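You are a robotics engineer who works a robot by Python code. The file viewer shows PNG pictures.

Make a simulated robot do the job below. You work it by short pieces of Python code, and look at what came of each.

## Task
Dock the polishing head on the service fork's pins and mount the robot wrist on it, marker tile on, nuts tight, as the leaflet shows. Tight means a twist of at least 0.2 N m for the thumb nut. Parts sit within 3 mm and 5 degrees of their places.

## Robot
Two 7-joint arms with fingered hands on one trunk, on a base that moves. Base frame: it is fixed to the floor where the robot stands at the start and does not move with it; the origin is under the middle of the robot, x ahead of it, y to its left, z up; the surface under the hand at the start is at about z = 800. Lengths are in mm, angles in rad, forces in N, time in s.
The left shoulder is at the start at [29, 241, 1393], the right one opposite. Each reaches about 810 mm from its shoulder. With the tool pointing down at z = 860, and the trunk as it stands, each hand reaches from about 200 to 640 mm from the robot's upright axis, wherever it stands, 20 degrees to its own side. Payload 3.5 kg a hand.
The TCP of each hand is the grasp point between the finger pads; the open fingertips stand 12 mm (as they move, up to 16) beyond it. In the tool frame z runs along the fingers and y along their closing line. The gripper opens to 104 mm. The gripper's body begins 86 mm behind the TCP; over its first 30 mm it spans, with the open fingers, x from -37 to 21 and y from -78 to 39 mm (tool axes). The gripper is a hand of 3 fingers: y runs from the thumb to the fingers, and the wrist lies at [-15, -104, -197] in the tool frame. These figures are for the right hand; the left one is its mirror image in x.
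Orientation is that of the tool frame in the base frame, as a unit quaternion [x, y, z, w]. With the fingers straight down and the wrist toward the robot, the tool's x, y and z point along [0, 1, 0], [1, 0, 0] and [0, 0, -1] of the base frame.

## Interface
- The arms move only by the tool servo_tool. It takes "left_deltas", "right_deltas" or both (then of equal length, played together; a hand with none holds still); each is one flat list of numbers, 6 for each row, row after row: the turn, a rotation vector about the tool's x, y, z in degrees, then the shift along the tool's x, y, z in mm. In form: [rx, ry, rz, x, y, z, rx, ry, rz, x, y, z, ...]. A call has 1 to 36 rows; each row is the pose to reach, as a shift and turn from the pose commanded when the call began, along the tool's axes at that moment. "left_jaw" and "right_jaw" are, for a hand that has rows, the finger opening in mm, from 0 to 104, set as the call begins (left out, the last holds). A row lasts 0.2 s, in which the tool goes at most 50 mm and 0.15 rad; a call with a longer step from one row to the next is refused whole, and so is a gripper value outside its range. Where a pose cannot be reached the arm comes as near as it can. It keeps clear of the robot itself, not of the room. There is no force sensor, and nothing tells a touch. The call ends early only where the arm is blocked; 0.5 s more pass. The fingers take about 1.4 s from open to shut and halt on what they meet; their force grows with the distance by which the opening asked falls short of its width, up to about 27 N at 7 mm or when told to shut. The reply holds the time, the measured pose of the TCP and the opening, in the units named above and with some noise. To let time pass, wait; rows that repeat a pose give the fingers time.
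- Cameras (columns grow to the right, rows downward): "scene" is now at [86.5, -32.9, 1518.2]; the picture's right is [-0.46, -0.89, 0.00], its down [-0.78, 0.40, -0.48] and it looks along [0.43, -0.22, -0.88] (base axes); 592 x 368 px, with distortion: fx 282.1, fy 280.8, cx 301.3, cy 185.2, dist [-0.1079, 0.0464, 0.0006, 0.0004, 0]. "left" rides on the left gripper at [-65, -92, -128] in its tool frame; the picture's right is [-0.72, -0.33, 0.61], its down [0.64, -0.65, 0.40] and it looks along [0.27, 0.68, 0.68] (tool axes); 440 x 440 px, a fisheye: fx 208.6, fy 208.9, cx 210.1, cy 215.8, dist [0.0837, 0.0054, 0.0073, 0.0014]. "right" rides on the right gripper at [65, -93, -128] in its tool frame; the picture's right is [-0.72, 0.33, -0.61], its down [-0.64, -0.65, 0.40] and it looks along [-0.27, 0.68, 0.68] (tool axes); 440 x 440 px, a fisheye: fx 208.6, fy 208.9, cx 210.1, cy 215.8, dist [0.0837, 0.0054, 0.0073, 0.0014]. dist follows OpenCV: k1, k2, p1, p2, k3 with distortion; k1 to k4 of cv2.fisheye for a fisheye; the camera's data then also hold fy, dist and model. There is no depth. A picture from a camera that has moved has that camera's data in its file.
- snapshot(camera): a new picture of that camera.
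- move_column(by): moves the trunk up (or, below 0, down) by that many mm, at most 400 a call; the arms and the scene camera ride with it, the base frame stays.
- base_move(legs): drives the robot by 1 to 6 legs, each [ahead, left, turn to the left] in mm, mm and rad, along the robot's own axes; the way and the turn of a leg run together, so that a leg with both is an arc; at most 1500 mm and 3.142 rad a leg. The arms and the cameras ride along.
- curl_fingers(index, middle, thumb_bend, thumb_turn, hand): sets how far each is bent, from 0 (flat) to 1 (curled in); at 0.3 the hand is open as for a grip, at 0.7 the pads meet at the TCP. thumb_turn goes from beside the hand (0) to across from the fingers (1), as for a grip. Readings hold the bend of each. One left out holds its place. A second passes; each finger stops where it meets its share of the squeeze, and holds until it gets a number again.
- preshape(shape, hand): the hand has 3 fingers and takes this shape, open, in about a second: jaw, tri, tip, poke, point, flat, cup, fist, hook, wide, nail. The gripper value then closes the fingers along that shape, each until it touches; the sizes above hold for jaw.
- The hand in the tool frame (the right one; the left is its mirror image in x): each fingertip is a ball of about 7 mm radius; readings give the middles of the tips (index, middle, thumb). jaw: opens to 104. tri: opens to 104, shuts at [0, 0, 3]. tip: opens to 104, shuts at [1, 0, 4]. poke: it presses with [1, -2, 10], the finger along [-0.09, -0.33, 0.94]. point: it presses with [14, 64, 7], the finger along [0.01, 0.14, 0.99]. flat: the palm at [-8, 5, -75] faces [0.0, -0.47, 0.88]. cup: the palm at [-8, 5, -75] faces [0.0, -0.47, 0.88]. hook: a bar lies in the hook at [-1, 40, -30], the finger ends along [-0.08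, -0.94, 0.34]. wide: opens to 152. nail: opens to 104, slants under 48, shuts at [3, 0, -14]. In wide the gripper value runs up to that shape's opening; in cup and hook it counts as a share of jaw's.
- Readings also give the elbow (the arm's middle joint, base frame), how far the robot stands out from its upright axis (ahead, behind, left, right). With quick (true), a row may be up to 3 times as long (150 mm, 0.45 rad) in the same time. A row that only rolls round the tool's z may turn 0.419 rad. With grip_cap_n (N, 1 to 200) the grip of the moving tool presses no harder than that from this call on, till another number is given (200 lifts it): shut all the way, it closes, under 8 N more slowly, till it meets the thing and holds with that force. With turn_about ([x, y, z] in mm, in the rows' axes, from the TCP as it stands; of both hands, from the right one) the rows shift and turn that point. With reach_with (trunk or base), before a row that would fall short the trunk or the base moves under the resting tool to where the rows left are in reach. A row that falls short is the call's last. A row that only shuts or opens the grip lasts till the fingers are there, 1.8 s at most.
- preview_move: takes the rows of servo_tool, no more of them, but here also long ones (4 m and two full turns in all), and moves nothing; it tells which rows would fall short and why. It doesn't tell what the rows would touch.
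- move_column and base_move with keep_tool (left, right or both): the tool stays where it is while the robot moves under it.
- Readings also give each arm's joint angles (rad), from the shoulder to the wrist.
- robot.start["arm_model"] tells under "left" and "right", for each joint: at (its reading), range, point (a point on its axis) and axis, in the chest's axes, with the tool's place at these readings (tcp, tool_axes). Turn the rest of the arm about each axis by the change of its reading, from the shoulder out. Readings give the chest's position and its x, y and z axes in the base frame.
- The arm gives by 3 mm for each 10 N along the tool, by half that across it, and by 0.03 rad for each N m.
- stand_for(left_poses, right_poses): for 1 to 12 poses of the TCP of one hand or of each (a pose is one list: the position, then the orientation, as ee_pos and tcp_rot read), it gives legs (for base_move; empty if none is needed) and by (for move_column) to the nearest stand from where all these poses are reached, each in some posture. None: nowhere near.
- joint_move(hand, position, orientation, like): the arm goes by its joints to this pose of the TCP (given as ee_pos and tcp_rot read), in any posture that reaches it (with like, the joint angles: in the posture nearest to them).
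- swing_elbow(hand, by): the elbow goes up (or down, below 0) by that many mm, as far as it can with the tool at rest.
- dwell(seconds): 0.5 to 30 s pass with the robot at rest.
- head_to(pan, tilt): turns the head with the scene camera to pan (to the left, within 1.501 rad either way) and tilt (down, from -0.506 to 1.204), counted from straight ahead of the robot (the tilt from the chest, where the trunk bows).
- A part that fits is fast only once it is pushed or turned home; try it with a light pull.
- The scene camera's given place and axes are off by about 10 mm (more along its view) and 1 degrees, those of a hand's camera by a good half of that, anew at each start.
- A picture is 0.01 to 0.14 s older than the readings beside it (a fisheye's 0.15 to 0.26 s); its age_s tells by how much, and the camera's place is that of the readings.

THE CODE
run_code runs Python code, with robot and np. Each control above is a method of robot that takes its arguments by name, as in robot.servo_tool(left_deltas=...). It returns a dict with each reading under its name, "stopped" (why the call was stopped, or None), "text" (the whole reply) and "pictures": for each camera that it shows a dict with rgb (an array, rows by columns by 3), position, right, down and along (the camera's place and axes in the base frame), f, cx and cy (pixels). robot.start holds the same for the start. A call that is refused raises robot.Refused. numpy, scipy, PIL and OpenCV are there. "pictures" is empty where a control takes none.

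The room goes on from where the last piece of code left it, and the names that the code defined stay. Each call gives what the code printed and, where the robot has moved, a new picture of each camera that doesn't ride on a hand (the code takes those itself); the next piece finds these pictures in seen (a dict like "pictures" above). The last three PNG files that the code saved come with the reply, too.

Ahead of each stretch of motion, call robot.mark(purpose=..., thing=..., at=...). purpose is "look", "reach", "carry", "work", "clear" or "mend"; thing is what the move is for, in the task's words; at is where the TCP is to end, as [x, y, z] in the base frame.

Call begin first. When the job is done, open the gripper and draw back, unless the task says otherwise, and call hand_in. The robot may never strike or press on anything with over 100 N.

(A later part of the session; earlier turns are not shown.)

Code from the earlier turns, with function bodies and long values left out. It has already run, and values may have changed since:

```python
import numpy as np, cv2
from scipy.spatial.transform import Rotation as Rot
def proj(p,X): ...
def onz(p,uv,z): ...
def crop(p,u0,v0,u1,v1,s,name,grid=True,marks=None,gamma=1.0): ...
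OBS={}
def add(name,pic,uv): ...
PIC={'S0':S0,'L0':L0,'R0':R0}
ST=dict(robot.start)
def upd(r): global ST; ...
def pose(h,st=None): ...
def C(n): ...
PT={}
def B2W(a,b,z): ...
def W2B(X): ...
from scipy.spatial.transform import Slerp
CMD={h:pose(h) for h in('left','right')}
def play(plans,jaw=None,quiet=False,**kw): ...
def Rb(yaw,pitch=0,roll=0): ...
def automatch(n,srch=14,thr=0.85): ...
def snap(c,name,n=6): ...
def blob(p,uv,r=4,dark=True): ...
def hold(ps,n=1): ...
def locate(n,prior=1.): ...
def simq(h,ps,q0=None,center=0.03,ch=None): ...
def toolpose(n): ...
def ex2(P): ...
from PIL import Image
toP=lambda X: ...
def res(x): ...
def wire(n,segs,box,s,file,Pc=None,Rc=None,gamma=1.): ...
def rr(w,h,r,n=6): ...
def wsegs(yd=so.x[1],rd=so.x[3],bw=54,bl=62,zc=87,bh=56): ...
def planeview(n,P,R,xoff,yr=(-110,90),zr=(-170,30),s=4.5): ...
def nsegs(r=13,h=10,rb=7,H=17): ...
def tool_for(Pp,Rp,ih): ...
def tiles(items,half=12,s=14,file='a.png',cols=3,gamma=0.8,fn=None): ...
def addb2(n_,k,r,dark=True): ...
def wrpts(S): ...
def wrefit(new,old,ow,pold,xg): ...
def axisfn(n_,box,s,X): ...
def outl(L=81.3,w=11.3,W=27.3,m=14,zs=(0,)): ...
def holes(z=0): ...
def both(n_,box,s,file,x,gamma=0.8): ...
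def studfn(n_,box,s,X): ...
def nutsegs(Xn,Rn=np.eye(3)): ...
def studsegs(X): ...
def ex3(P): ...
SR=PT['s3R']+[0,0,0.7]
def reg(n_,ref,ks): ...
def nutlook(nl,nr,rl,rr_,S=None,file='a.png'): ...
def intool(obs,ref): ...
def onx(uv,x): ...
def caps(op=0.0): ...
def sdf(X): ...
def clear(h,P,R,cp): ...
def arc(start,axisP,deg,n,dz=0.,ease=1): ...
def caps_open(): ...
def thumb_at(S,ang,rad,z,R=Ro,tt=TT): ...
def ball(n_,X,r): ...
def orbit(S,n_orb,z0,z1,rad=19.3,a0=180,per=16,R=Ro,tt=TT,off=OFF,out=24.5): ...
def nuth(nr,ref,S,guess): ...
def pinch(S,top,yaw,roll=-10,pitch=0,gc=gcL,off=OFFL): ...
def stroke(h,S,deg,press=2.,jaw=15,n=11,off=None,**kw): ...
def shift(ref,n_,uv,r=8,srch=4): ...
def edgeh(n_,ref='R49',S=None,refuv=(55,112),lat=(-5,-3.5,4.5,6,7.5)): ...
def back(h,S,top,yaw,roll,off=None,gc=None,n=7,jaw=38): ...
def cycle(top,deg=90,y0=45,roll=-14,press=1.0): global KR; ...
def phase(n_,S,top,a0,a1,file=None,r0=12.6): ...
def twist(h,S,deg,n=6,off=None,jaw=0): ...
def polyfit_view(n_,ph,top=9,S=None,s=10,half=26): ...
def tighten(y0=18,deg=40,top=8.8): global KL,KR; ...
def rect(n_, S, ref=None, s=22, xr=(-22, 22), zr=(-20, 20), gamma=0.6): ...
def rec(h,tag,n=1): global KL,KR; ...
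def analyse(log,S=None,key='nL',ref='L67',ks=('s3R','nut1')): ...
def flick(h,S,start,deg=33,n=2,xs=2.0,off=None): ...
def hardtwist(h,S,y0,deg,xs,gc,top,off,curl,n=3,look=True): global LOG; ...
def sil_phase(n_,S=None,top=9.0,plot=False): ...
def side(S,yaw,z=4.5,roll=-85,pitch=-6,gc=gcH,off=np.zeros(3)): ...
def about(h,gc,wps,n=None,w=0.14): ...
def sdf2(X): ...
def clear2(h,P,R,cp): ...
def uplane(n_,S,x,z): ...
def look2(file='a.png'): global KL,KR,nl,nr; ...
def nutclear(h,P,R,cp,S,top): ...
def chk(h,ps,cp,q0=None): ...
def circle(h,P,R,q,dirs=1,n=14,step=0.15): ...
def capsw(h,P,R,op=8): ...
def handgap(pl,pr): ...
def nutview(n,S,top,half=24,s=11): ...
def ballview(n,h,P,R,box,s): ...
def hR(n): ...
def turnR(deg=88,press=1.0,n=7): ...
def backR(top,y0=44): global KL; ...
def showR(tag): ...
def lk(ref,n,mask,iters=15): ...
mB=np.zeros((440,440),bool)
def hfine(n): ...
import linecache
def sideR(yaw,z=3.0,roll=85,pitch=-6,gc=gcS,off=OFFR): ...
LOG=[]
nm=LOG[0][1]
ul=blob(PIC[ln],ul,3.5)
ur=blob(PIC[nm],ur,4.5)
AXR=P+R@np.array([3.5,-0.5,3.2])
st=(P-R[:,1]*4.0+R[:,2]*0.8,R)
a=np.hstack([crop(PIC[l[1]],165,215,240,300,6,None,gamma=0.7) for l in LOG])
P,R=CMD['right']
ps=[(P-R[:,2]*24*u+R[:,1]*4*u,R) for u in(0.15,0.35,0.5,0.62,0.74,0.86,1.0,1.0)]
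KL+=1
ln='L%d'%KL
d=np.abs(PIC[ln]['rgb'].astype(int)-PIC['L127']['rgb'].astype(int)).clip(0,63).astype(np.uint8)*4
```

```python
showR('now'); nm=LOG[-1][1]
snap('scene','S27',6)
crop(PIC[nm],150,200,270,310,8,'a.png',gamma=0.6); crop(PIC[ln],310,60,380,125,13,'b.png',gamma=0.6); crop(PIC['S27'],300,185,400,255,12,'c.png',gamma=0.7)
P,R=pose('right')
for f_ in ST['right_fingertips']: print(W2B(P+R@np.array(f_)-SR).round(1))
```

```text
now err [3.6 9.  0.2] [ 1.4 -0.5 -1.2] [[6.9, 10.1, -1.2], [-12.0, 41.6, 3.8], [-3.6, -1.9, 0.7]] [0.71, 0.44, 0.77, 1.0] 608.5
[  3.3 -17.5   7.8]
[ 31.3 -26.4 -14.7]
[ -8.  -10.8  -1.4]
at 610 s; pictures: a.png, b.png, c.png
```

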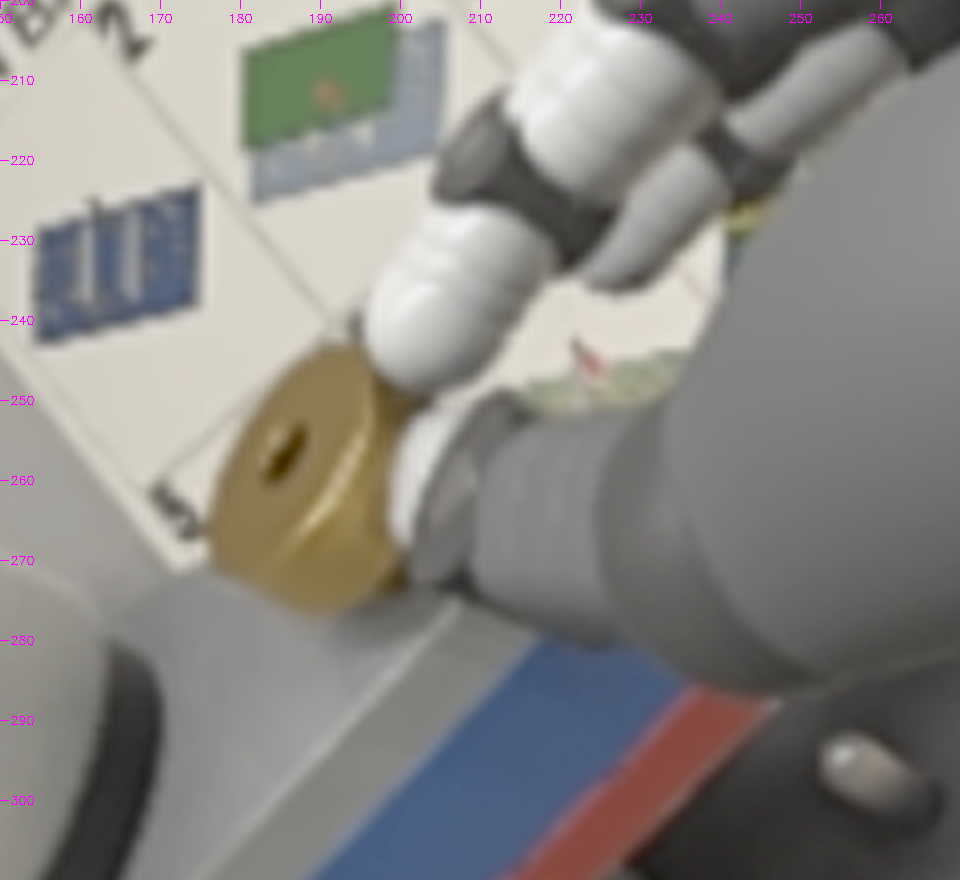

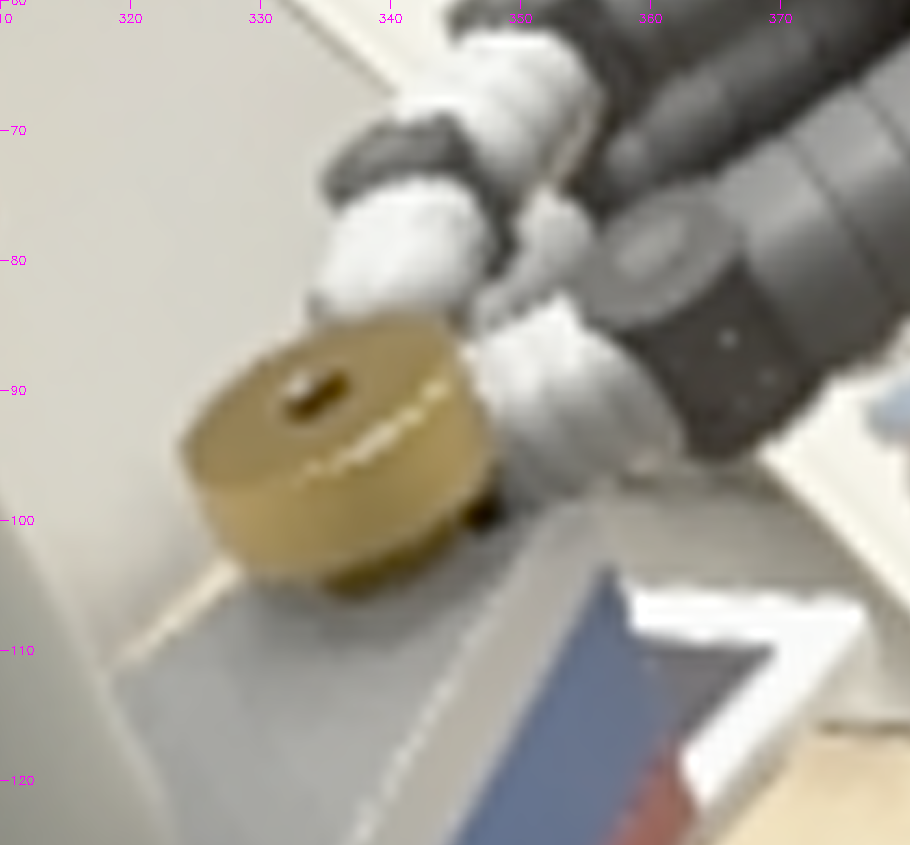

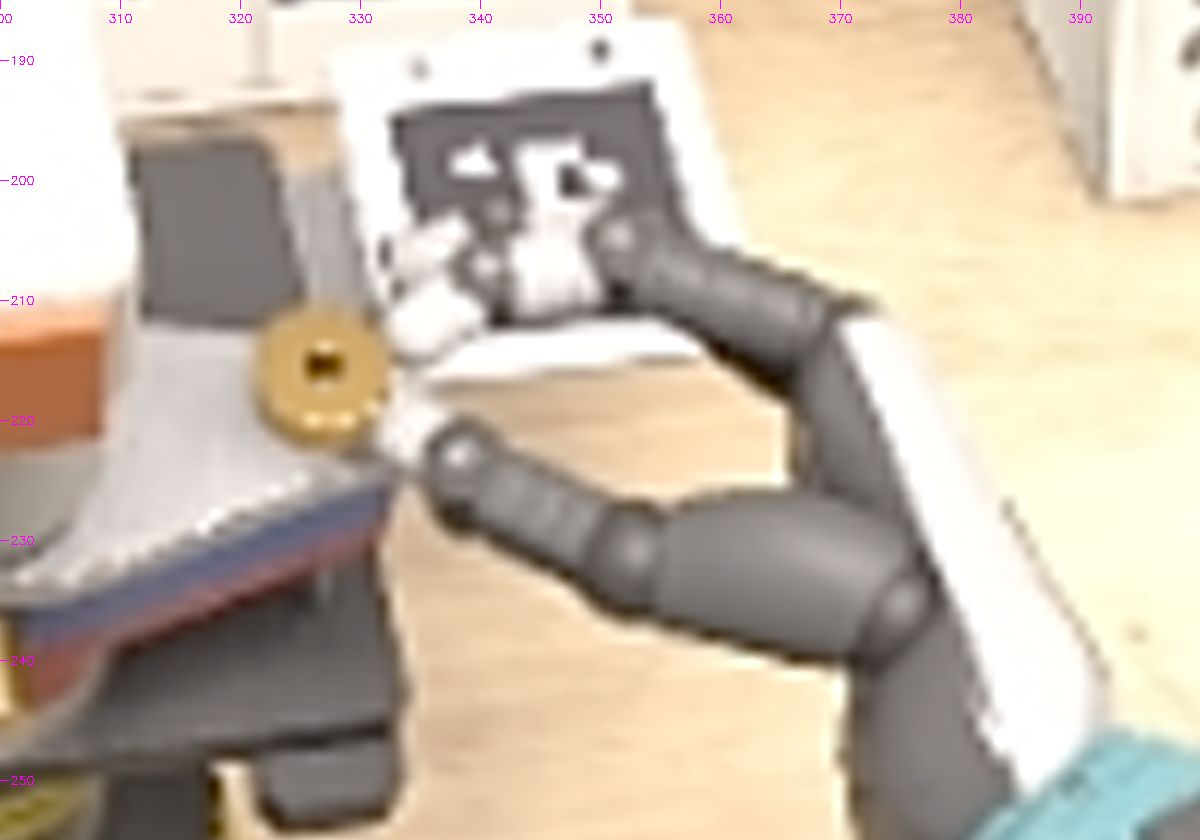

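```python
nm=LOG[-1][1]; print(automatch(nm,srch=10)); OBS['nR']=[o for o in OBS['nR'] if o[0] not in(nm,'R102','R101')]
for n in ('R101','R102',nm): locate(n,6)
print(automatch(ln)); 
for k in list(OBS): 
    if not (k.startswith('sk') or k.startswith('dk') or k.startswith('tb')): OBS[k]=[o for o in OBS[k] if o[0] not in(ln,'L128')]
locate(ln,2); automatch('L128'); locate('L128',2)
def ray(n,u):
    c=C(n); X=onz(c,u,1000.); d=X-c['position']; return c['position'],d/np.linalg.norm(d)
def tri2(obs):
    A=np.zeros((3,3)); b=np.zeros(3)
    for n,u in obs: o,d=ray(n,u); M=np.eye(3)-np.outer(d,d); A+=M; b+=M@o
    X=np.linalg.solve(A,b); return X,[np.linalg.norm(np.cross(X-ray(n,u)[0],ray(n,u)[1])).round(2) for n,u in obs]
for rn,ru,l_,lu in[('R100',(195.7,250.3),'L127',(331.8,93.3)),('R102',(187.5,252.5),'L128',(324.5,93.5)),(nm,(186,257),ln,(334.3,90.5))]:
    ru=blob(PIC[rn],ru,4); lu=blob(PIC[l_],lu,3); X,e=tri2([(rn,ru),(l_,lu)]); Pt,Rt=toolpose(rn)
    print(rn,W2B(X-SR).round(1),e,'nut top in tool',(Rt.T@(X-Pt)).round(1),'tool',W2B(Pt-SR).round(1))
print('cmd',W2B(CMD['right'][0]-SR),'read',W2B(pose('right')[0]-SR))
```

```text
23
R101 12 med 0.06 max 0.24 [-0.19  0.11  0.1 ] [ 1.94 -0.04  0.58]
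R102 20 med 0.08 max 0.57 [-0.   -0.12  0.42] [ 0.07 -2.65 -1.02]
R103 23 med 0.07 max 0.21 [-0.18 -0.13  0.09] [ 0.3  -0.59  0.31]
21
L129 21 med 0.07 max 0.52 [-0.03 -0.02  0.03] [-0.42  0.26 -0.11]
L128 19 med 0.07 max 0.58 [ 0.02 -0.08 -0.1 ] [ 1.26 -0.25  0.42]
Traceback (most recent call last):
  File "code217", line 8, in ray
    c=C(n); X=onz(c,u,1000.); d=X-c['position']; return c['position'],d/np.linalg.norm(d)
              ~~~^^^^^^^^^^^
  File "code2", line 35, in onz
    d=ray(p,uv); return p['position']+d*(z-p['position'][2])/d[2]
  File "code217", line 8, in ray
    c=C(n); X=onz(c,u,1000.); d=X-c['position']; return c['position'],d/np.linalg.norm(d)
  File "code7", line 25, in C
    def C(n): return corr(PIC[n],CAL[PIC[n]['cam']],DP.get(n))
                          ~~~^^^
TypeError: unhashable type: 'dict'
at 610 s; pictures: none, as the robot has not moved
```

```python
import ast
last=None
for k in sorted([k for k in linecache.cache if str(k).startswith('code') and k[4:].isdigit()],key=lambda s:int(s[4:])):
    if int(k[4:])>=217: continue
    src=''.join(linecache.cache[k][2])
    try: tr=ast.parse(src)
    except Exception: continue
    for nd in tr.body:
        if isinstance(nd,ast.FunctionDef) and nd.name=='ray': last=(k,ast.get_source_segment(src,nd))
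print(last); exec(last[1],globals())
def tri2(obs):
    A=np.zeros((3,3)); b=np.zeros(3); L=[(C(n)['position'],ray(C(n),u)/np.linalg.norm(ray(C(n),u))) for n,u in obs]
    for o,d in L: M=np.eye(3)-np.outer(d,d); A+=M; b+=M@o
    X=np.linalg.solve(A,b); return X,[np.linalg.norm(np.cross(X-o,d)).round(2) for o,d in L]
for rn,ru,l_,lu in[('R100',(195.7,250.3),'L127',(331.8,93.3)),('R102',(187.5,252.5),'L128',(324.5,93.5)),(nm,(186,257),ln,(334.3,90.5))]:
    ru=blob(PIC[rn],ru,4); lu=blob(PIC[l_],lu,3); X,e=tri2([(rn,ru),(l_,lu)]); Pt,Rt=toolpose(rn)
    print(rn,W2B(X-SR).round(1),e,'nut top in tool',(Rt.T@(X-Pt)).round(1),'tool',W2B(Pt-SR).round(1))
print('cmd',W2B(CMD['right'][0]-SR),'read',W2B(pose('right')[0]-SR))
```

```text
('code2', "def ray(p,uv):\n    u,v=uv; x=(u-p['cx'])/p['f']; y=(v-p['cy'])/p['fy']; d=p['dist']\n    if p['model']=='fisheye':\n        td=np.hypot(x,y); th=td\n        for _ in range(30):\n            f=th*(1+d[0]*th**2+d[1]*th**4+d[2]*th**6+d[3]*th**8)-td\n            th-=f/(1+3*d[0]*th**2+5*d[1]*th**4+7*d[2]*th**6+9*d[3]*th**8)\n        c=np.array([np.sin(th)*x/max(td,1e-9),np.sin(th)*y/max(td,1e-9),np.cos(th)])\n    else:\n        q=cv2.undistortPointsIter(np.array([[[u,v]]],float),Kmat(p),np.array(d,float),None,None,(3,100,1e-10))[0,0]\n        c=np.array([q[0],q[1],1.]); c/=np.linalg.norm(c)\n    return camR(p)@c")
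R100 [ 0.2 -0.   8.4] [np.float64(0.3), np.float64(0.3)] nut top in tool [ 8.3 -1.1  3. ] tool [ 0.5 -3.9  0.3]
R102 [ 3.7  3.2 10.1] [np.float64(1.24), np.float64(1.24)] nut top in tool [10.7  0.3 13.7] tool [-3.5 -9.3  0.4]
R103 [-4.7  1.2 10.1] [np.float64(0.55), np.float64(0.55)] nut top in tool [10.  -5.  12.7] tool [ -6.8 -12.5   0.4]
cmd [ -9.74 -21.17   1.79] read [ -6.17 -12.21   2.03]
at 610 s; pictures: none, as the robot has not moved
```

```python
P,R=CMD['right']; Pn=SR+B2W(-1.5,-13.2,0.5)
robot.mark(purpose='mend',thing='thumb nut',at=[float(x) for x in Pn])
ps=[(P+(Pn-P)*u,R) for u in(0.2,0.5,0.8,1.0,1.0)]
r=play({'right':ps}); showR('eased')
rec('right','eased',4); nm=LOG[-1][1]; KL+=1; ln='L%d'%KL; snap('left',ln,4)
def stack(ln):
    mS=np.zeros((440,440),bool); mS[40:112,225:300]=True; mG=np.zeros((440,440),bool); mG[140:225,205:240]=True
    g=lk('L127',ln,mG); return 'head top',(lk('L127',ln,mS)-g).round(2),'plates',(lk('L127',ln,mB)-g).round(2)
print(stack(ln))
Image.fromarray(np.hstack([crop(PIC[nm],160,215,250,295,9,None,gamma=0.6),crop(PIC[ln],310,60,382,124,11.25,None,gamma=0.6)])).save('a.png')
```

```text
right t 610.8 P [ 444.2 -275.5 1052.7] bench [ 486.3  -191.64 1052.7 ] err [-0.02  0.41 -0.57] rot err [ 1.64 -0.1  -1.49] w 1.4 q [ 0.43  0.74 -1.48  1.5   1.54  0.75  0.96] chest [  59.5  -85.3 1474.9] stopped None
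eased err [-0.1  0.4 -0.6] [ 1.6 -0.1 -1.5] [[8.1, 10.2, -2.0], [-12.0, 41.6, 3.8], [-2.9, -1.9, 2.0]] [0.71, 0.44, 0.77, 1.0] 610.8
('head top', array([ 1.67, -1.24]), 'plates', array([-0.16, -0.12]))
at 611 s; pictures: scene, a.png
```

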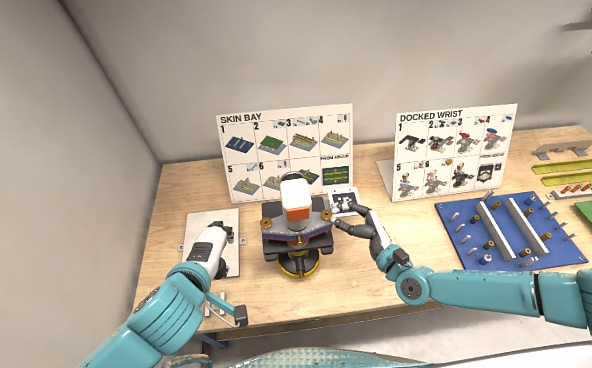

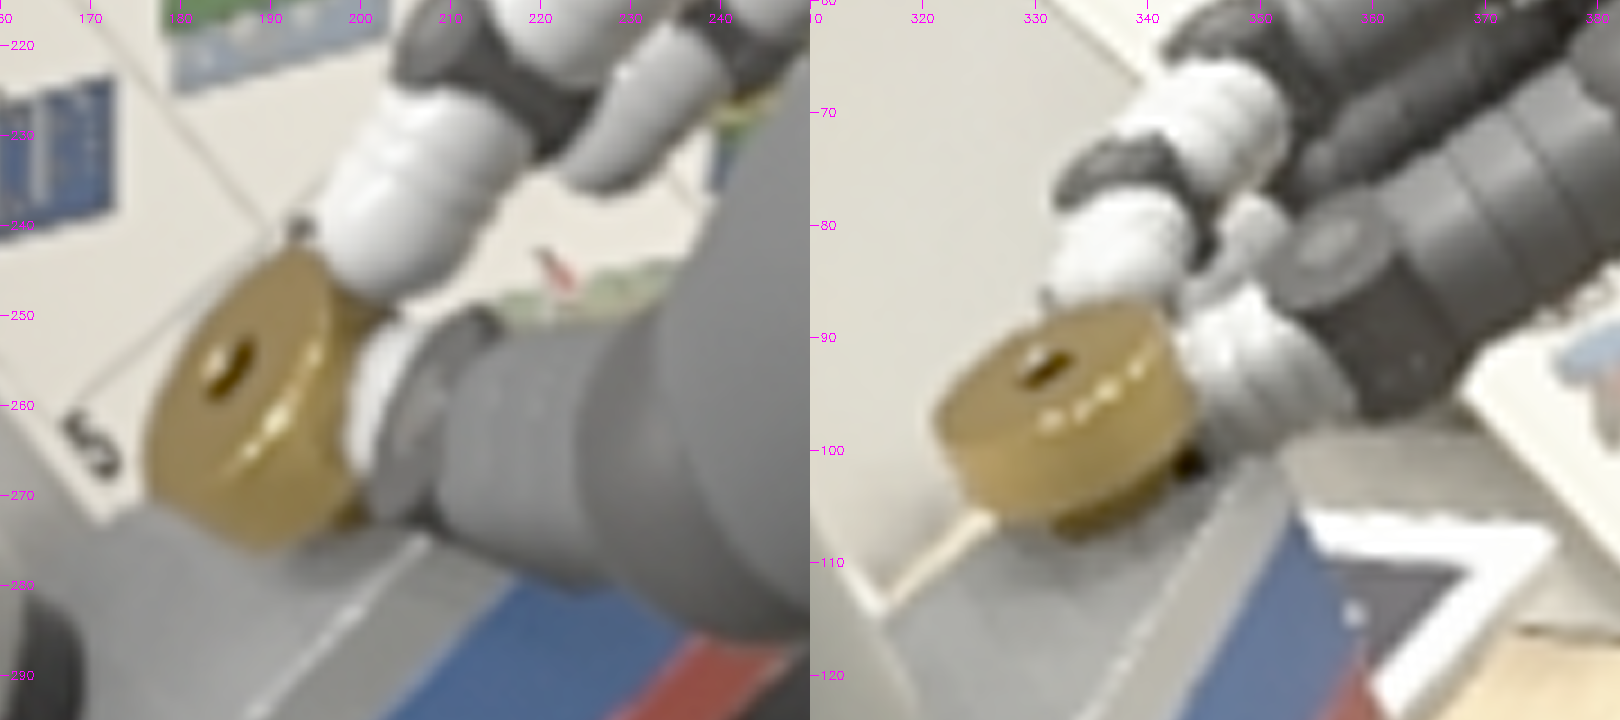

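```python
r=upd(robot.curl_fingers(hand='right',index=0.44)); showR('index open')
rec('right','idx',4); nm=LOG[-1][1]; KL+=1; ln='L%d'%KL; snap('left',ln,4); print(stack(ln))
Image.fromarray(np.hstack([crop(PIC[nm],160,215,250,295,9,None,gamma=0.6),crop(PIC[ln],310,60,382,124,11.25,None,gamma=0.6)])).save('a.png')
```

```text
index open err [-3.9  4.6 -1.2] [ 0.8 -0.   0. ] [[6.4, 40.3, 3.8], [-12.0, 41.6, 3.8], [-2.3, 4.3, 0.2]] [0.44, 0.44, 0.78, 1.0] 612.2
('head top', array([ 1.62, -1.03]), 'plates', array([-0.54, -0.06]))
at 612 s; pictures: scene, a.png
```

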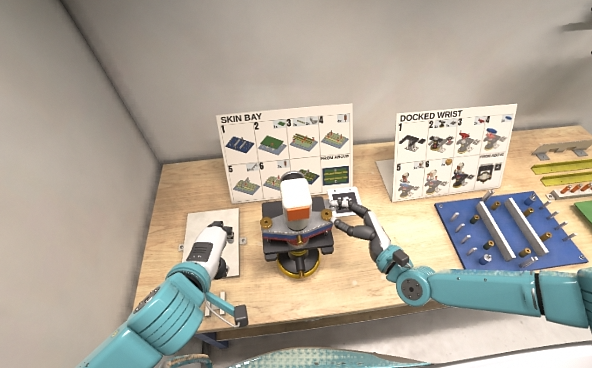

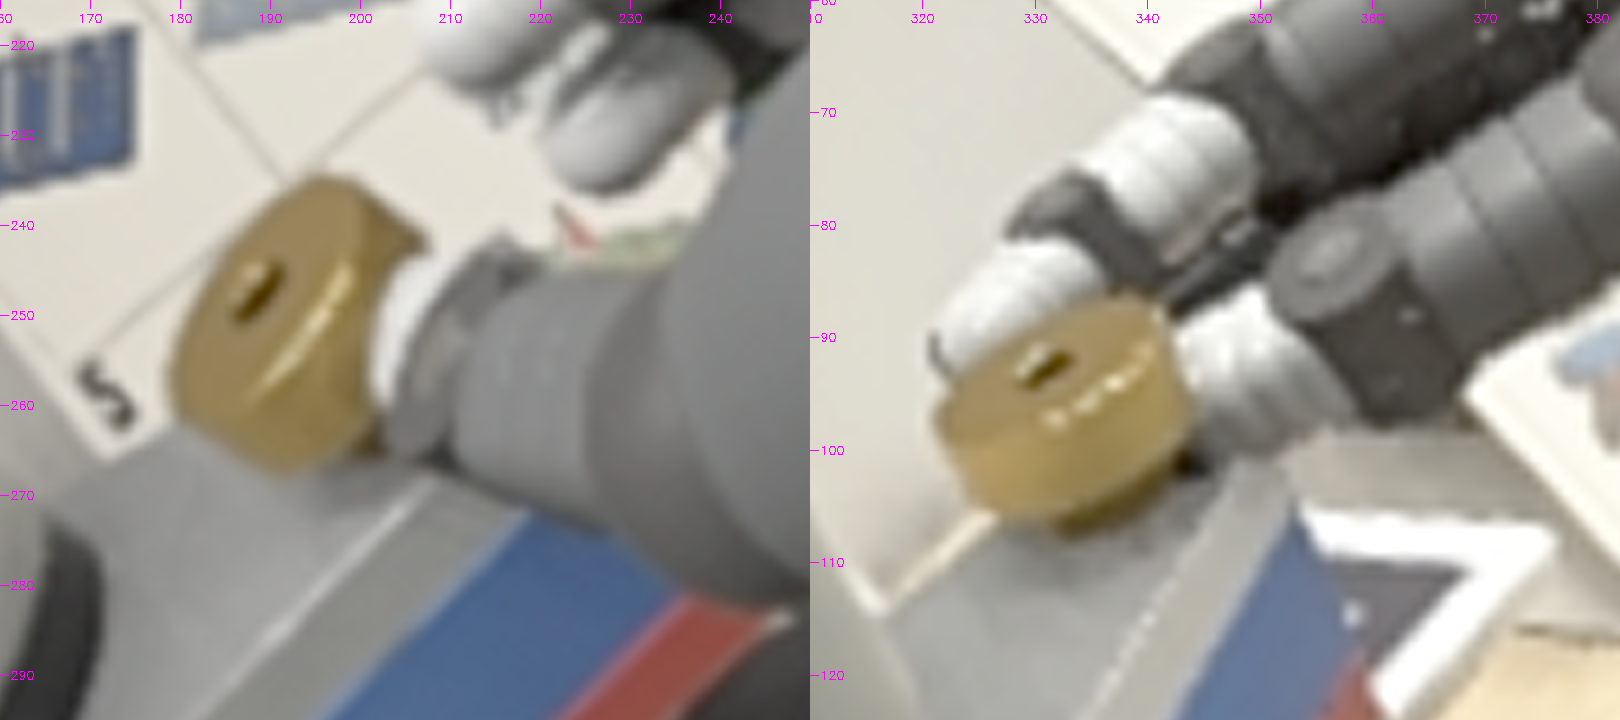

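```python
r=upd(robot.curl_fingers(hand='right',thumb_bend=0.73)); showR('thumb slack')
P,R=CMD['right']; Pr,Rr=pose('right'); tt=np.array(ST['right_fingertips'][2]); print(R.T@(Pr-P))
TH=P+R@tt
def rollabout(P,R,X,ax,deg,pull,n):
    o=[]
    for u in np.linspace(0,1,n+1)[1:]:
        D=Rot.from_rotvec(np.radians(deg*u)*ax).as_matrix(); o.append((X+D@(P-X)+pull*u,D@R))
    return o
ps=rollabout(P,R,TH,R[:,2],22,-R[:,2]*3.5,5)
cm2=np.vstack([caps(21)[caps(21)[:,4]!=2]])
print([clear2('right',*p,cm2) for p in ps], simq('right',ps,center=0)[-1].round(2))
r=play({'right':hold(ps,1)}); showR('rolled'); print(CMD['right'][1].T@(pose('right')[0]-CMD['right'][0]))
rec('right','rolled',4); nm=LOG[-1][1]; KL+=1; ln='L%d'%KL; snap('left',ln,4); print(stack(ln))
Image.fromarray(np.hstack([crop(PIC[nm],160,215,250,295,9,None,gamma=0.6),crop(PIC[ln],310,60,382,124,11.25,None,gamma=0.6)])).save('a.png')
```

```text
thumb slack err [-1.3  2.  -0.8] [ 0.5 -0.1 -0.1] [[6.4, 40.3, 3.8], [-12.0, 41.6, 3.8], [-2.6, -1.9, 0.2]] [0.44, 0.44, 0.73, 1.0] 613.6
[-0.86 -1.91  1.39]
[(np.float64(14.0), 'middle'), (np.float64(12.5), 'middle'), (np.float64(10.9), 'middle'), (np.float64(9.1), 'middle'), (np.float64(7.2), 'middle')] [   0.47    0.84   -1.44    1.67    1.92    0.5     0.9     0.    194.77 -518.75 1275.46]
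right t 615.1 P [ 444.3 -275.6 1052.8] bench [ 486.42 -191.72 1052.8 ] err [1.46 3.69 0.21] rot err [-0.18 -0.32 -0.09] w 28.9 q [ 0.48  0.83 -1.46  1.67  1.94  0.52  0.89] chest [  59.3  -84.6 1474. ] stopped None
rolled err [0.8 3.9 0.2] [-0.2 -0.3 -0.1] [[6.4, 40.3, 3.8], [-12.0, 41.6, 3.8], [-4.7, -0.8, 0.5]] [0.44, 0.44, 0.73, 1.0] 615.1
[ 0.08 -1.    3.85]
('head top', array([ 2.27, -1.82]), 'plates', array([ 0.26, -0.22]))
at 616 s; pictures: scene, a.png
```

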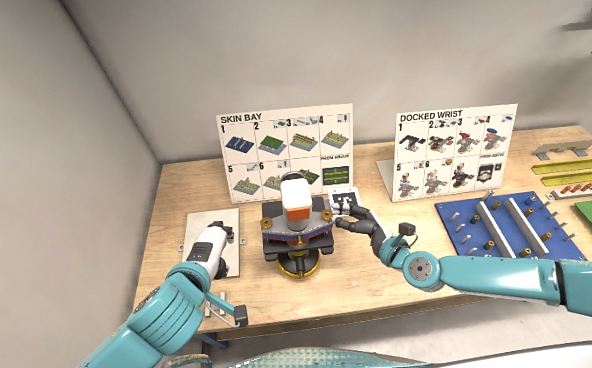

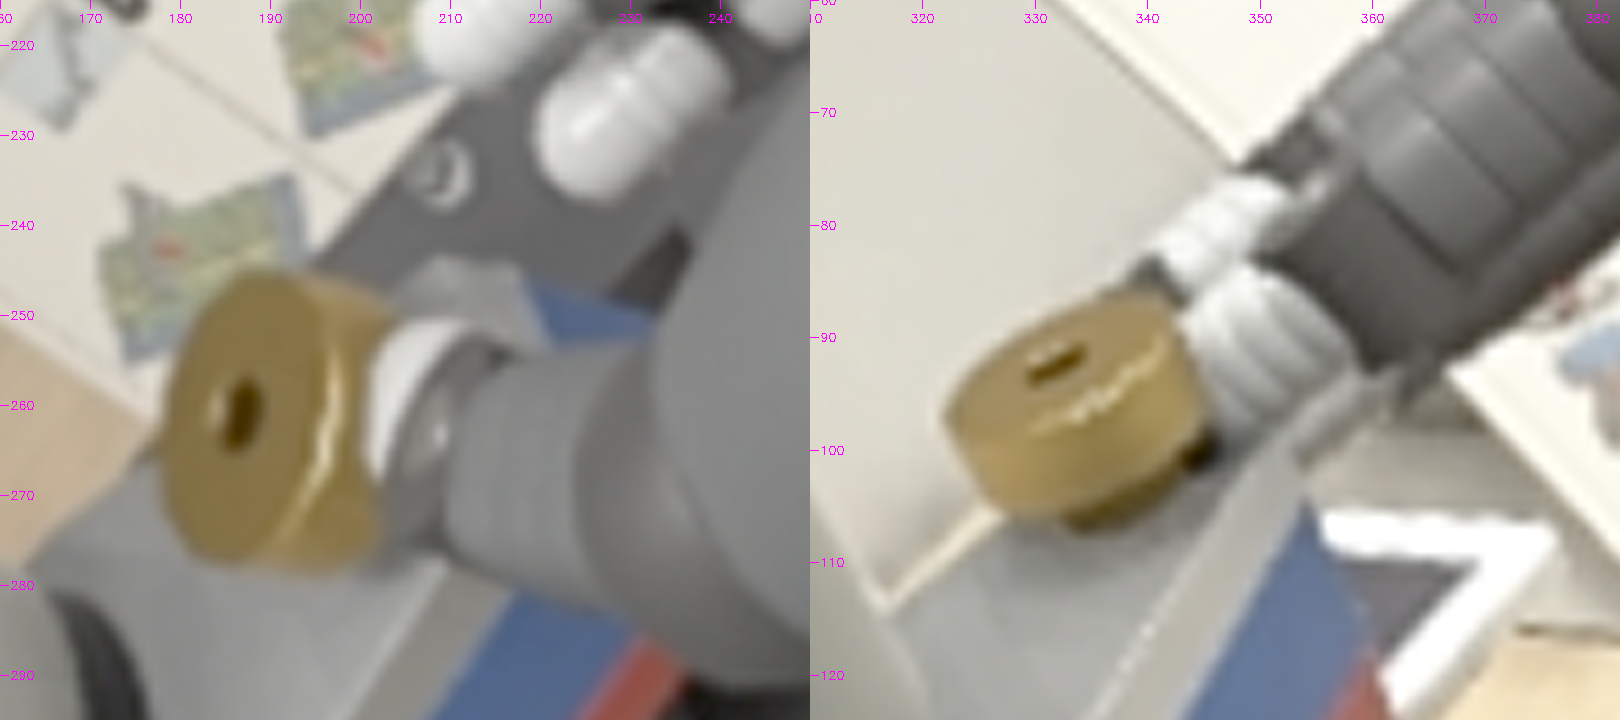

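```python
def fixloc(n,pr=3):
    automatch(n,srch=10)
    for k in list(OBS):
        if not (k[:2] in('sk','dk','tb')): OBS[k]=[o for o in OBS[k] if o[0]!=n]
    locate(n,pr)
fixloc(nm,5); fixloc(ln,2)
ru=blob(PIC[nm],(186.7,261),4); lu=blob(PIC[ln],(332,92),3); X,e=tri2([(nm,ru),(ln,lu)]); Pt,Rt=toolpose(nm)
print(W2B(X-SR).round(1),e,'tool',W2B(Pt-SR).round(1),'thumb rel. nut top',W2B(Pt+Rt@np.array(ST['right_fingertips'][2])-X).round(1))
TB=Pt+Rt@np.array(ST['right_fingertips'][2])
a=wire(nm,nutsegs(X)+ball(nm,TB,7),(165,230,235,295),11,None,np.zeros(3),np.eye(3),gamma=0.6)
b=wire(ln,nutsegs(X)+ball(ln,TB,7),(315,70,370,120),14.3,None,np.zeros(3),np.eye(3),gamma=0.6)
Image.fromarray(np.hstack([a[:714],b[:714]])).save('a.png')
snap('scene','S28',6); crop(PIC['S28'],310,195,370,240,18,'b.png',gamma=1.0)
```

```text
R106 23 med 0.05 max 0.16 [ 0.07 -0.08  0.12] [-0.07 -0.24  0.23]
L132 21 med 0.06 max 0.67 [-0.07 -0.07  0.03] [0.45 0.76 0.52]
[0.6 0.1 8.2] [np.float64(0.02), np.float64(0.02)] tool [ -1.7 -13.5  -0.4] thumb rel. nut top [ -4.9 -12.3 -12.4]
at 618 s; pictures: a.png, b.png
```

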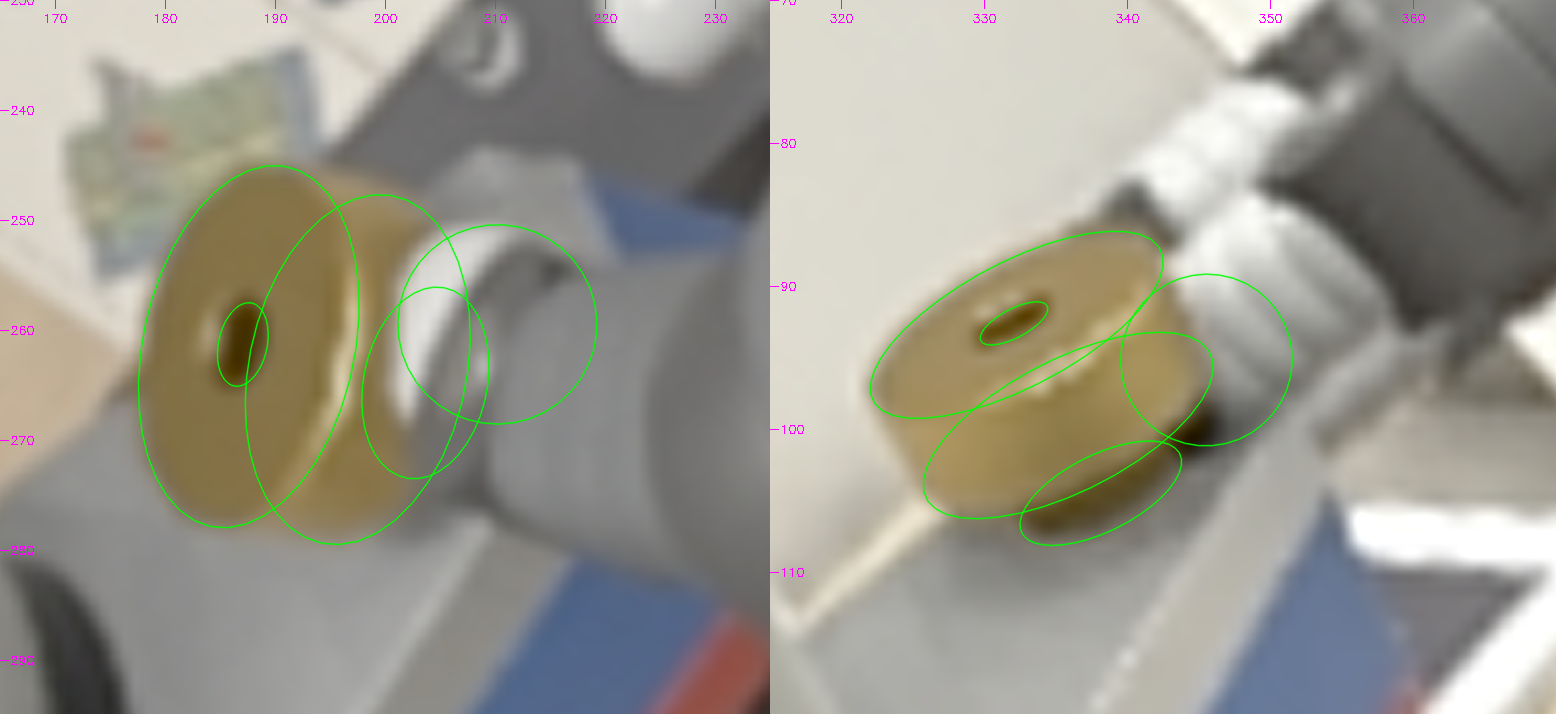

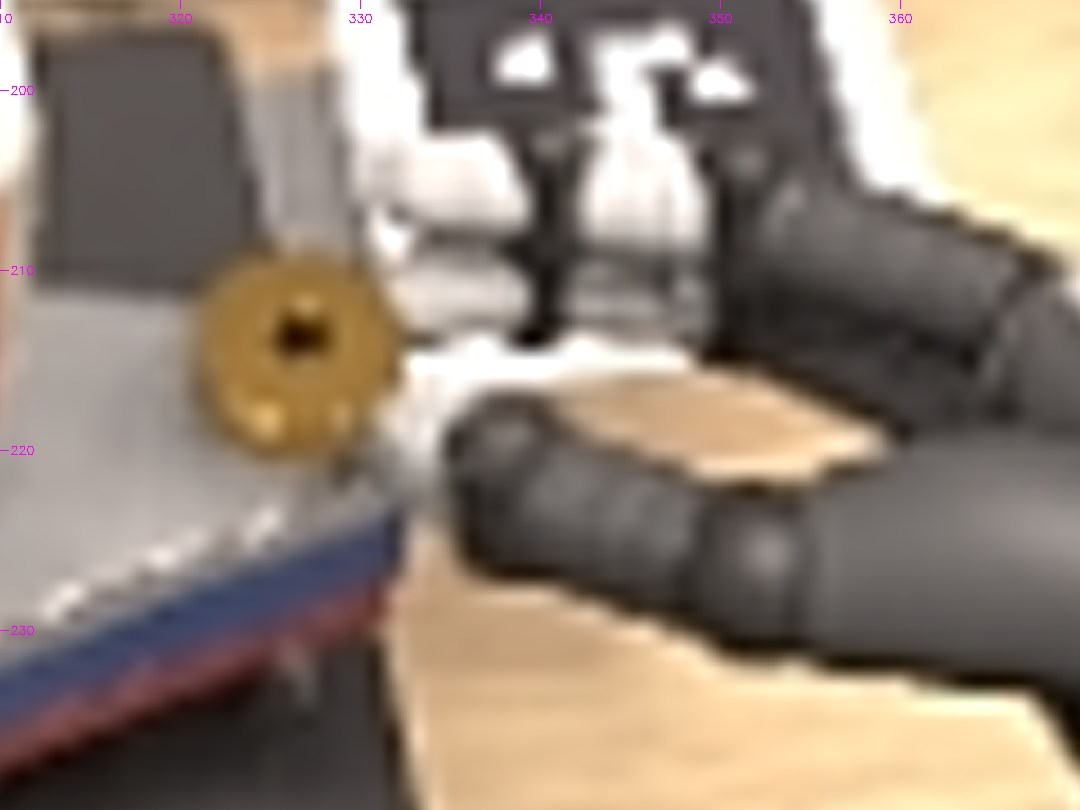

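```python
P,R=CMD['right']; Pa=SR+B2W(-1.6,-13.2,-0.1); tt=np.array([-4.3,-1.0,0.6]); TB=Pa+R@tt
ax=B2W(-0.93,0.37,0); ax/=np.linalg.norm(ax)
pull=B2W(-0.5,-7.0,0); ps=[]
for u in np.linspace(0,1,7)[1:]:
    D=Rot.from_rotvec(np.radians(26*u)*ax).as_matrix(); ps.append((TB+D@(Pa-TB)+pull*min(1,0.7+u),D@R))
print('tool z',W2B(ps[-1][1][:,2]).round(2),[clear2('right',*p,cm2) for p in ps],[round(clear('right',*p,cm2)[0]) for p in ps], simq('right',ps,center=0)[:,:7].round(2))
assert ps[-1][1][2,2]<R[2,2]
r=play({'right':hold(ps,1)}); showR('tilted'); print(CMD['right'][1].T@(pose('right')[0]-CMD['right'][0]))
rec('right','tilted',4); nm=LOG[-1][1]; KL+=1; ln='L%d'%KL; snap('left',ln,4); print(stack(ln))
Image.fromarray(np.hstack([crop(PIC[nm],160,215,250,295,9,None,gamma=0.6),crop(PIC[ln],310,60,382,124,11.25,None,gamma=0.6)])).save('a.png')
```

```text
tool z [ 0.35  0.78 -0.51] [(np.float64(9.5), 'middle'), (np.float64(12.1), 'middle'), (np.float64(13.7), 'middle'), (np.float64(15.3), 'middle'), (np.float64(15.7), 'index'), (np.float64(15.6), 'index')] [68, 70, 71, 72, 72, 73] [[ 0.52  0.86 -1.49  1.73  2.13  0.51  0.7 ]
 [ 0.58  0.88 -1.55  1.78  2.33  0.55  0.5 ]
 [ 0.66  0.88 -1.61  1.83  2.51  0.6   0.35]
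 [ 0.73  0.88 -1.68  1.87  2.66  0.67  0.21]
 [ 0.8   0.87 -1.73  1.9   2.79  0.73  0.1 ]
 [ 1.09  0.8  -2.08  1.93  2.86  0.85  0.24]]
right t 620.3 P [ 441.4 -277.9 1050.8] bench [ 483.98 -194.5  1050.8 ] err [-1.78  3.51 -1.71] rot err [ 0.65  0.01 -0.73] w 29.5 q [ 1.09  0.79 -2.08  1.93  2.86  0.87  0.26] chest [  59.1  -84.6 1473.5] stopped None
tilted err [-2.4  3.1 -1.7] [ 0.7  0.  -0.7] [[6.4, 40.3, 3.8], [-12.0, 41.6, 3.8], [-1.6, -2.7, 0.9]] [0.44, 0.44, 0.73, 1.0] 620.3
[-1.99 -2.84  2.51]
('head top', array([ 1.67, -1.29]), 'plates', array([-0.27, -0.12]))
at 621 s; pictures: scene, a.png
```

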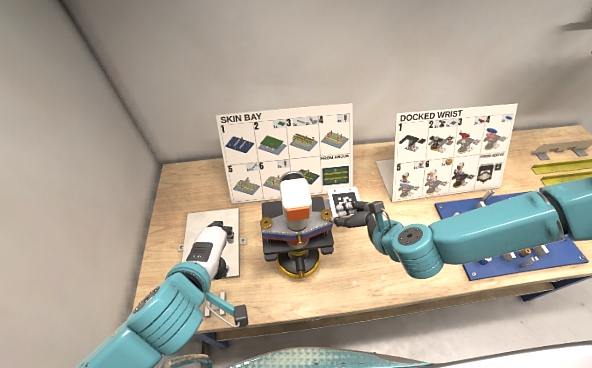

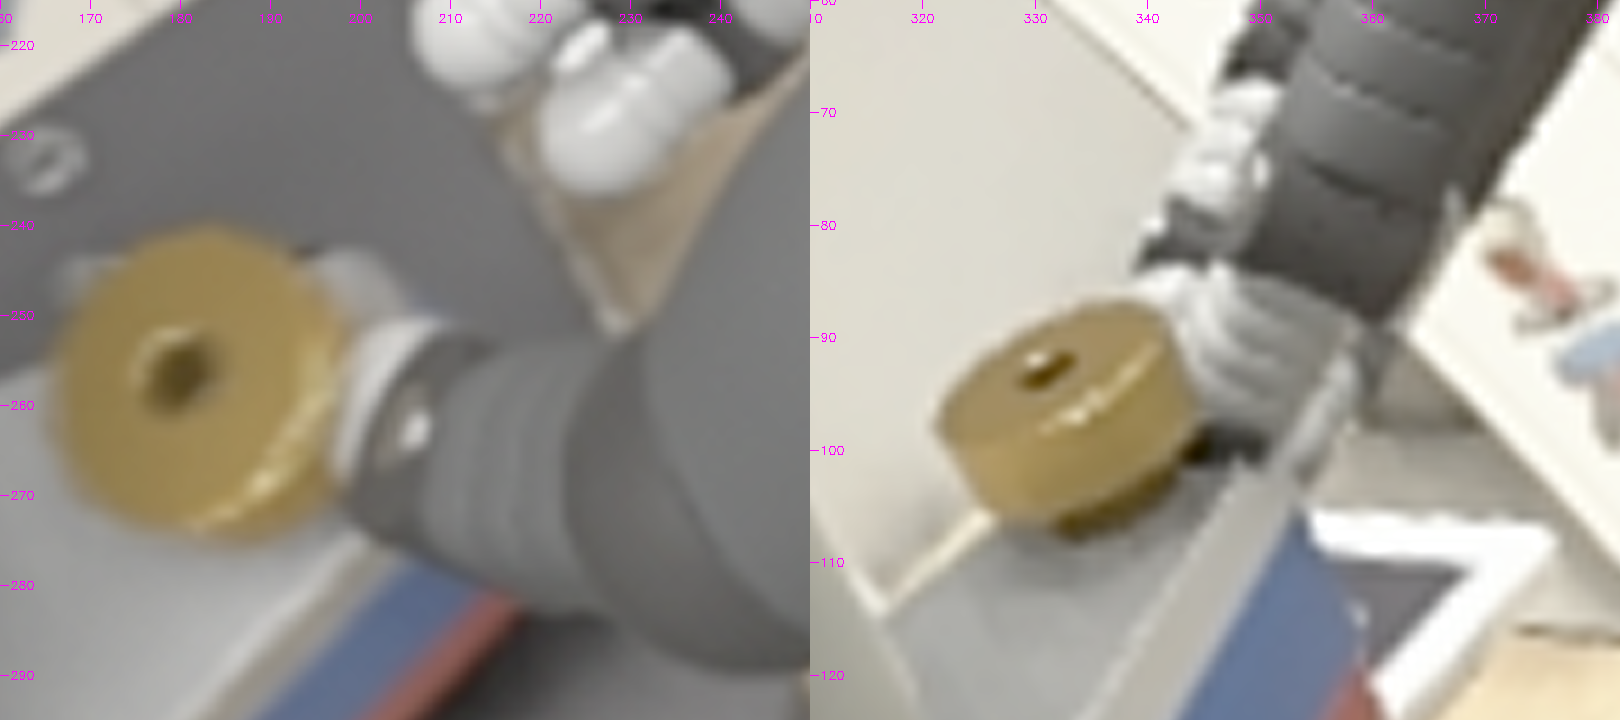

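```python
P,R=CMD['right']; tt=np.array([-1.6,-2.5,0.8]); TBc=P+R@tt
Rs=Rb(-24,-6,85); sl=Slerp([0,1],Rot.from_matrix([R,Rs])); ps=[]
for u in np.linspace(0,1,8)[1:]:
    Ru=sl(u).as_matrix(); ps.append((TBc+B2W(-1.5,-4.5,0.5)*min(1,0.4+u)-Ru@tt,Ru))
r=play({'right':hold(ps,1)}); showR('back'); print(CMD['right'][1].T@(pose('right')[0]-CMD['right'][0]))
rec('right','back',4); nm=LOG[-1][1]; KL+=1; ln='L%d'%KL; snap('left',ln,4); print(stack(ln))
Image.fromarray(np.hstack([crop(PIC[nm],160,215,250,295,9,None,gamma=0.6),crop(PIC[ln],310,60,382,124,11.25,None,gamma=0.6)])).save('a.png')
```

```text
right t 626.2 P [ 440.6 -287.  1054.9] bench [ 484.82 -203.59 1054.9 ] err [ 0.02 -1.49  1.16] rot err [-0.16  0.01 -0.06] w 28.4 q [ 0.76  0.74 -1.97  1.51  1.75  0.98  0.99] chest [  59.3  -85.7 1473.9] stopped None
back err [ 0.3 -1.5  1.2] [-0.2  0.  -0.1] [[6.4, 40.3, 3.8], [-12.0, 41.6, 3.8], [-1.4, -2.8, 1.4]] [0.44, 0.44, 0.74, 1.0] 626.2
[ 1.13  0.73 -1.33]
('head top', array([ 1.45, -0.89]), 'plates', array([-0.29, -0.06]))
at 626 s; pictures: scene, a.png
```

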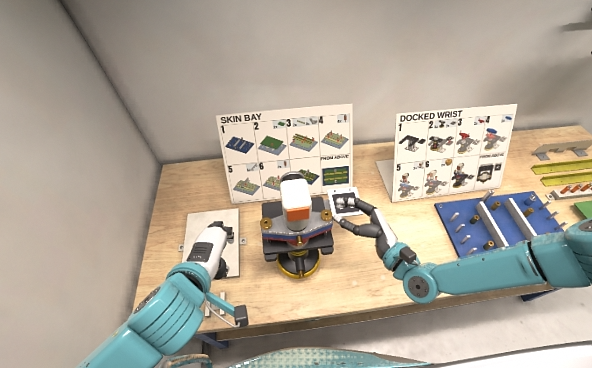

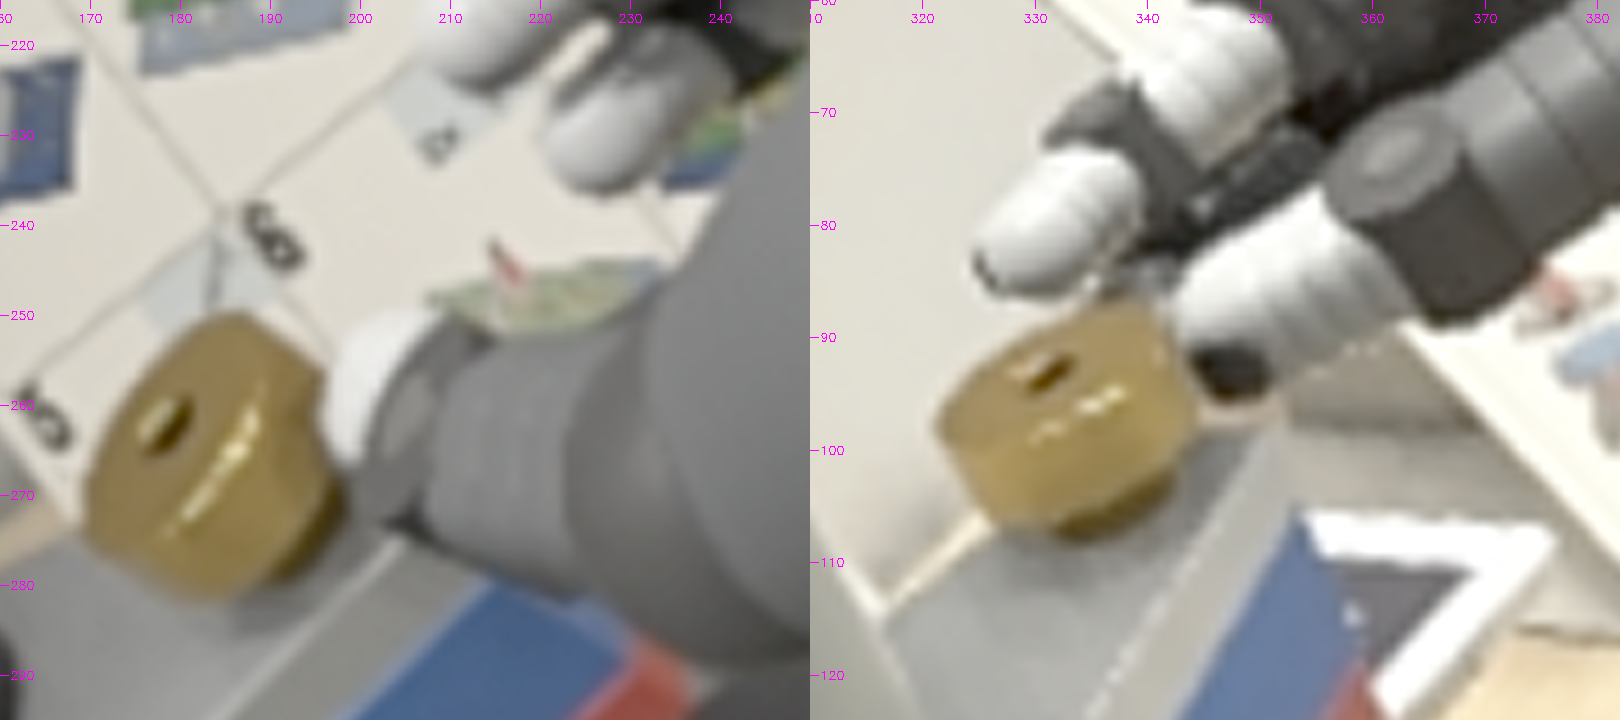

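```python
def pm(u0,v0,u1,v1):
    m=np.zeros((440,440),bool); m[v0:v1,u0:u1]=True; return m
PATCH={'leaflet':pm(205,140,240,225),'tray':pm(240,245,290,300),'tile':pm(364,104,378,118),'orange':pm(238,45,304,110),'column':pm(285,120,322,160),'leftnut':pm(243,166,266,189),'plateL':pm(255,196,285,217),'port':pm(320,154,343,173),'plateR':pm(342,110,362,140),'dockL':pm(283,212,300,230),'dockcornerL':pm(290,232,312,250),'dockR':pm(368,146,384,165),'prongL':pm(306,246,328,260),'prongR':pm(382,160,397,182),'pad':pm(335,245,392,272),'hose':pm(365,228,390,252)}
for k,m in PATCH.items(): print('%-12s'%k,*[lk('L127',n,m).round(2) for n in('L104','L123',ln)])
snap('left','L135',8); KL=135; ln='L135'
Image.fromarray(np.hstack([crop(PIC[n],235,130,405,280,4.6,None,gamma=0.6) for n in('L127',ln)])).save('a.png')
```

```text
leaflet      [ 0.03 -0.02] [ 0.06 -0.05] [0.16 0.09]
tray         [ 0.04 -0.01] [ 0.11 -0.04] [0.21 0.03]
tile         [ 0.08 -0.01] [ 0.12 -0.11] [0.18 0.12]
orange       [ 0.59 -0.55] [ 0.3  -0.46] [ 1.76 -1.05]
column       [ 0.56 -0.19] [ 0.33 -0.24] [ 1.05 -0.55]
leftnut      [ 0.03 -0.03] [ 0.11 -0.12] [1.16 0.35]
plateL       [ 0.09 -0.03] [ 0.06 -0.12] [0.88 0.69]
port         [ 0.06 -0.08] [ 0.18 -0.12] [ 1.58 -1.33]
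plateR       [ 0.15 -0.07] [ 0.15 -0.14] [-0.41  0.14]
dockL        [-0.03 -0.03] [0.05 0.33] [0.48 0.48]
dockcornerL  [ 0.04 -0.  ] [ 0.1  -0.01] [0.62 0.18]
dockR        [ 0.16 -0.03] [ 0.32 -0.12] [ 0.31 -0.08]
prongL       [ 0.05 -0.03] [ 0.18 -0.06] [0.3  0.08]
prongR       [0.16 0.13] [0.23 0.15] [0.25 0.17]
pad          [-0.21  0.03] [-0.1  -0.01] [0.03 0.09]
hose         [0.07 0.01] [ 0.22 -0.07] [ 0.43 -0.06]
at 626 s; pictures: a.png
```

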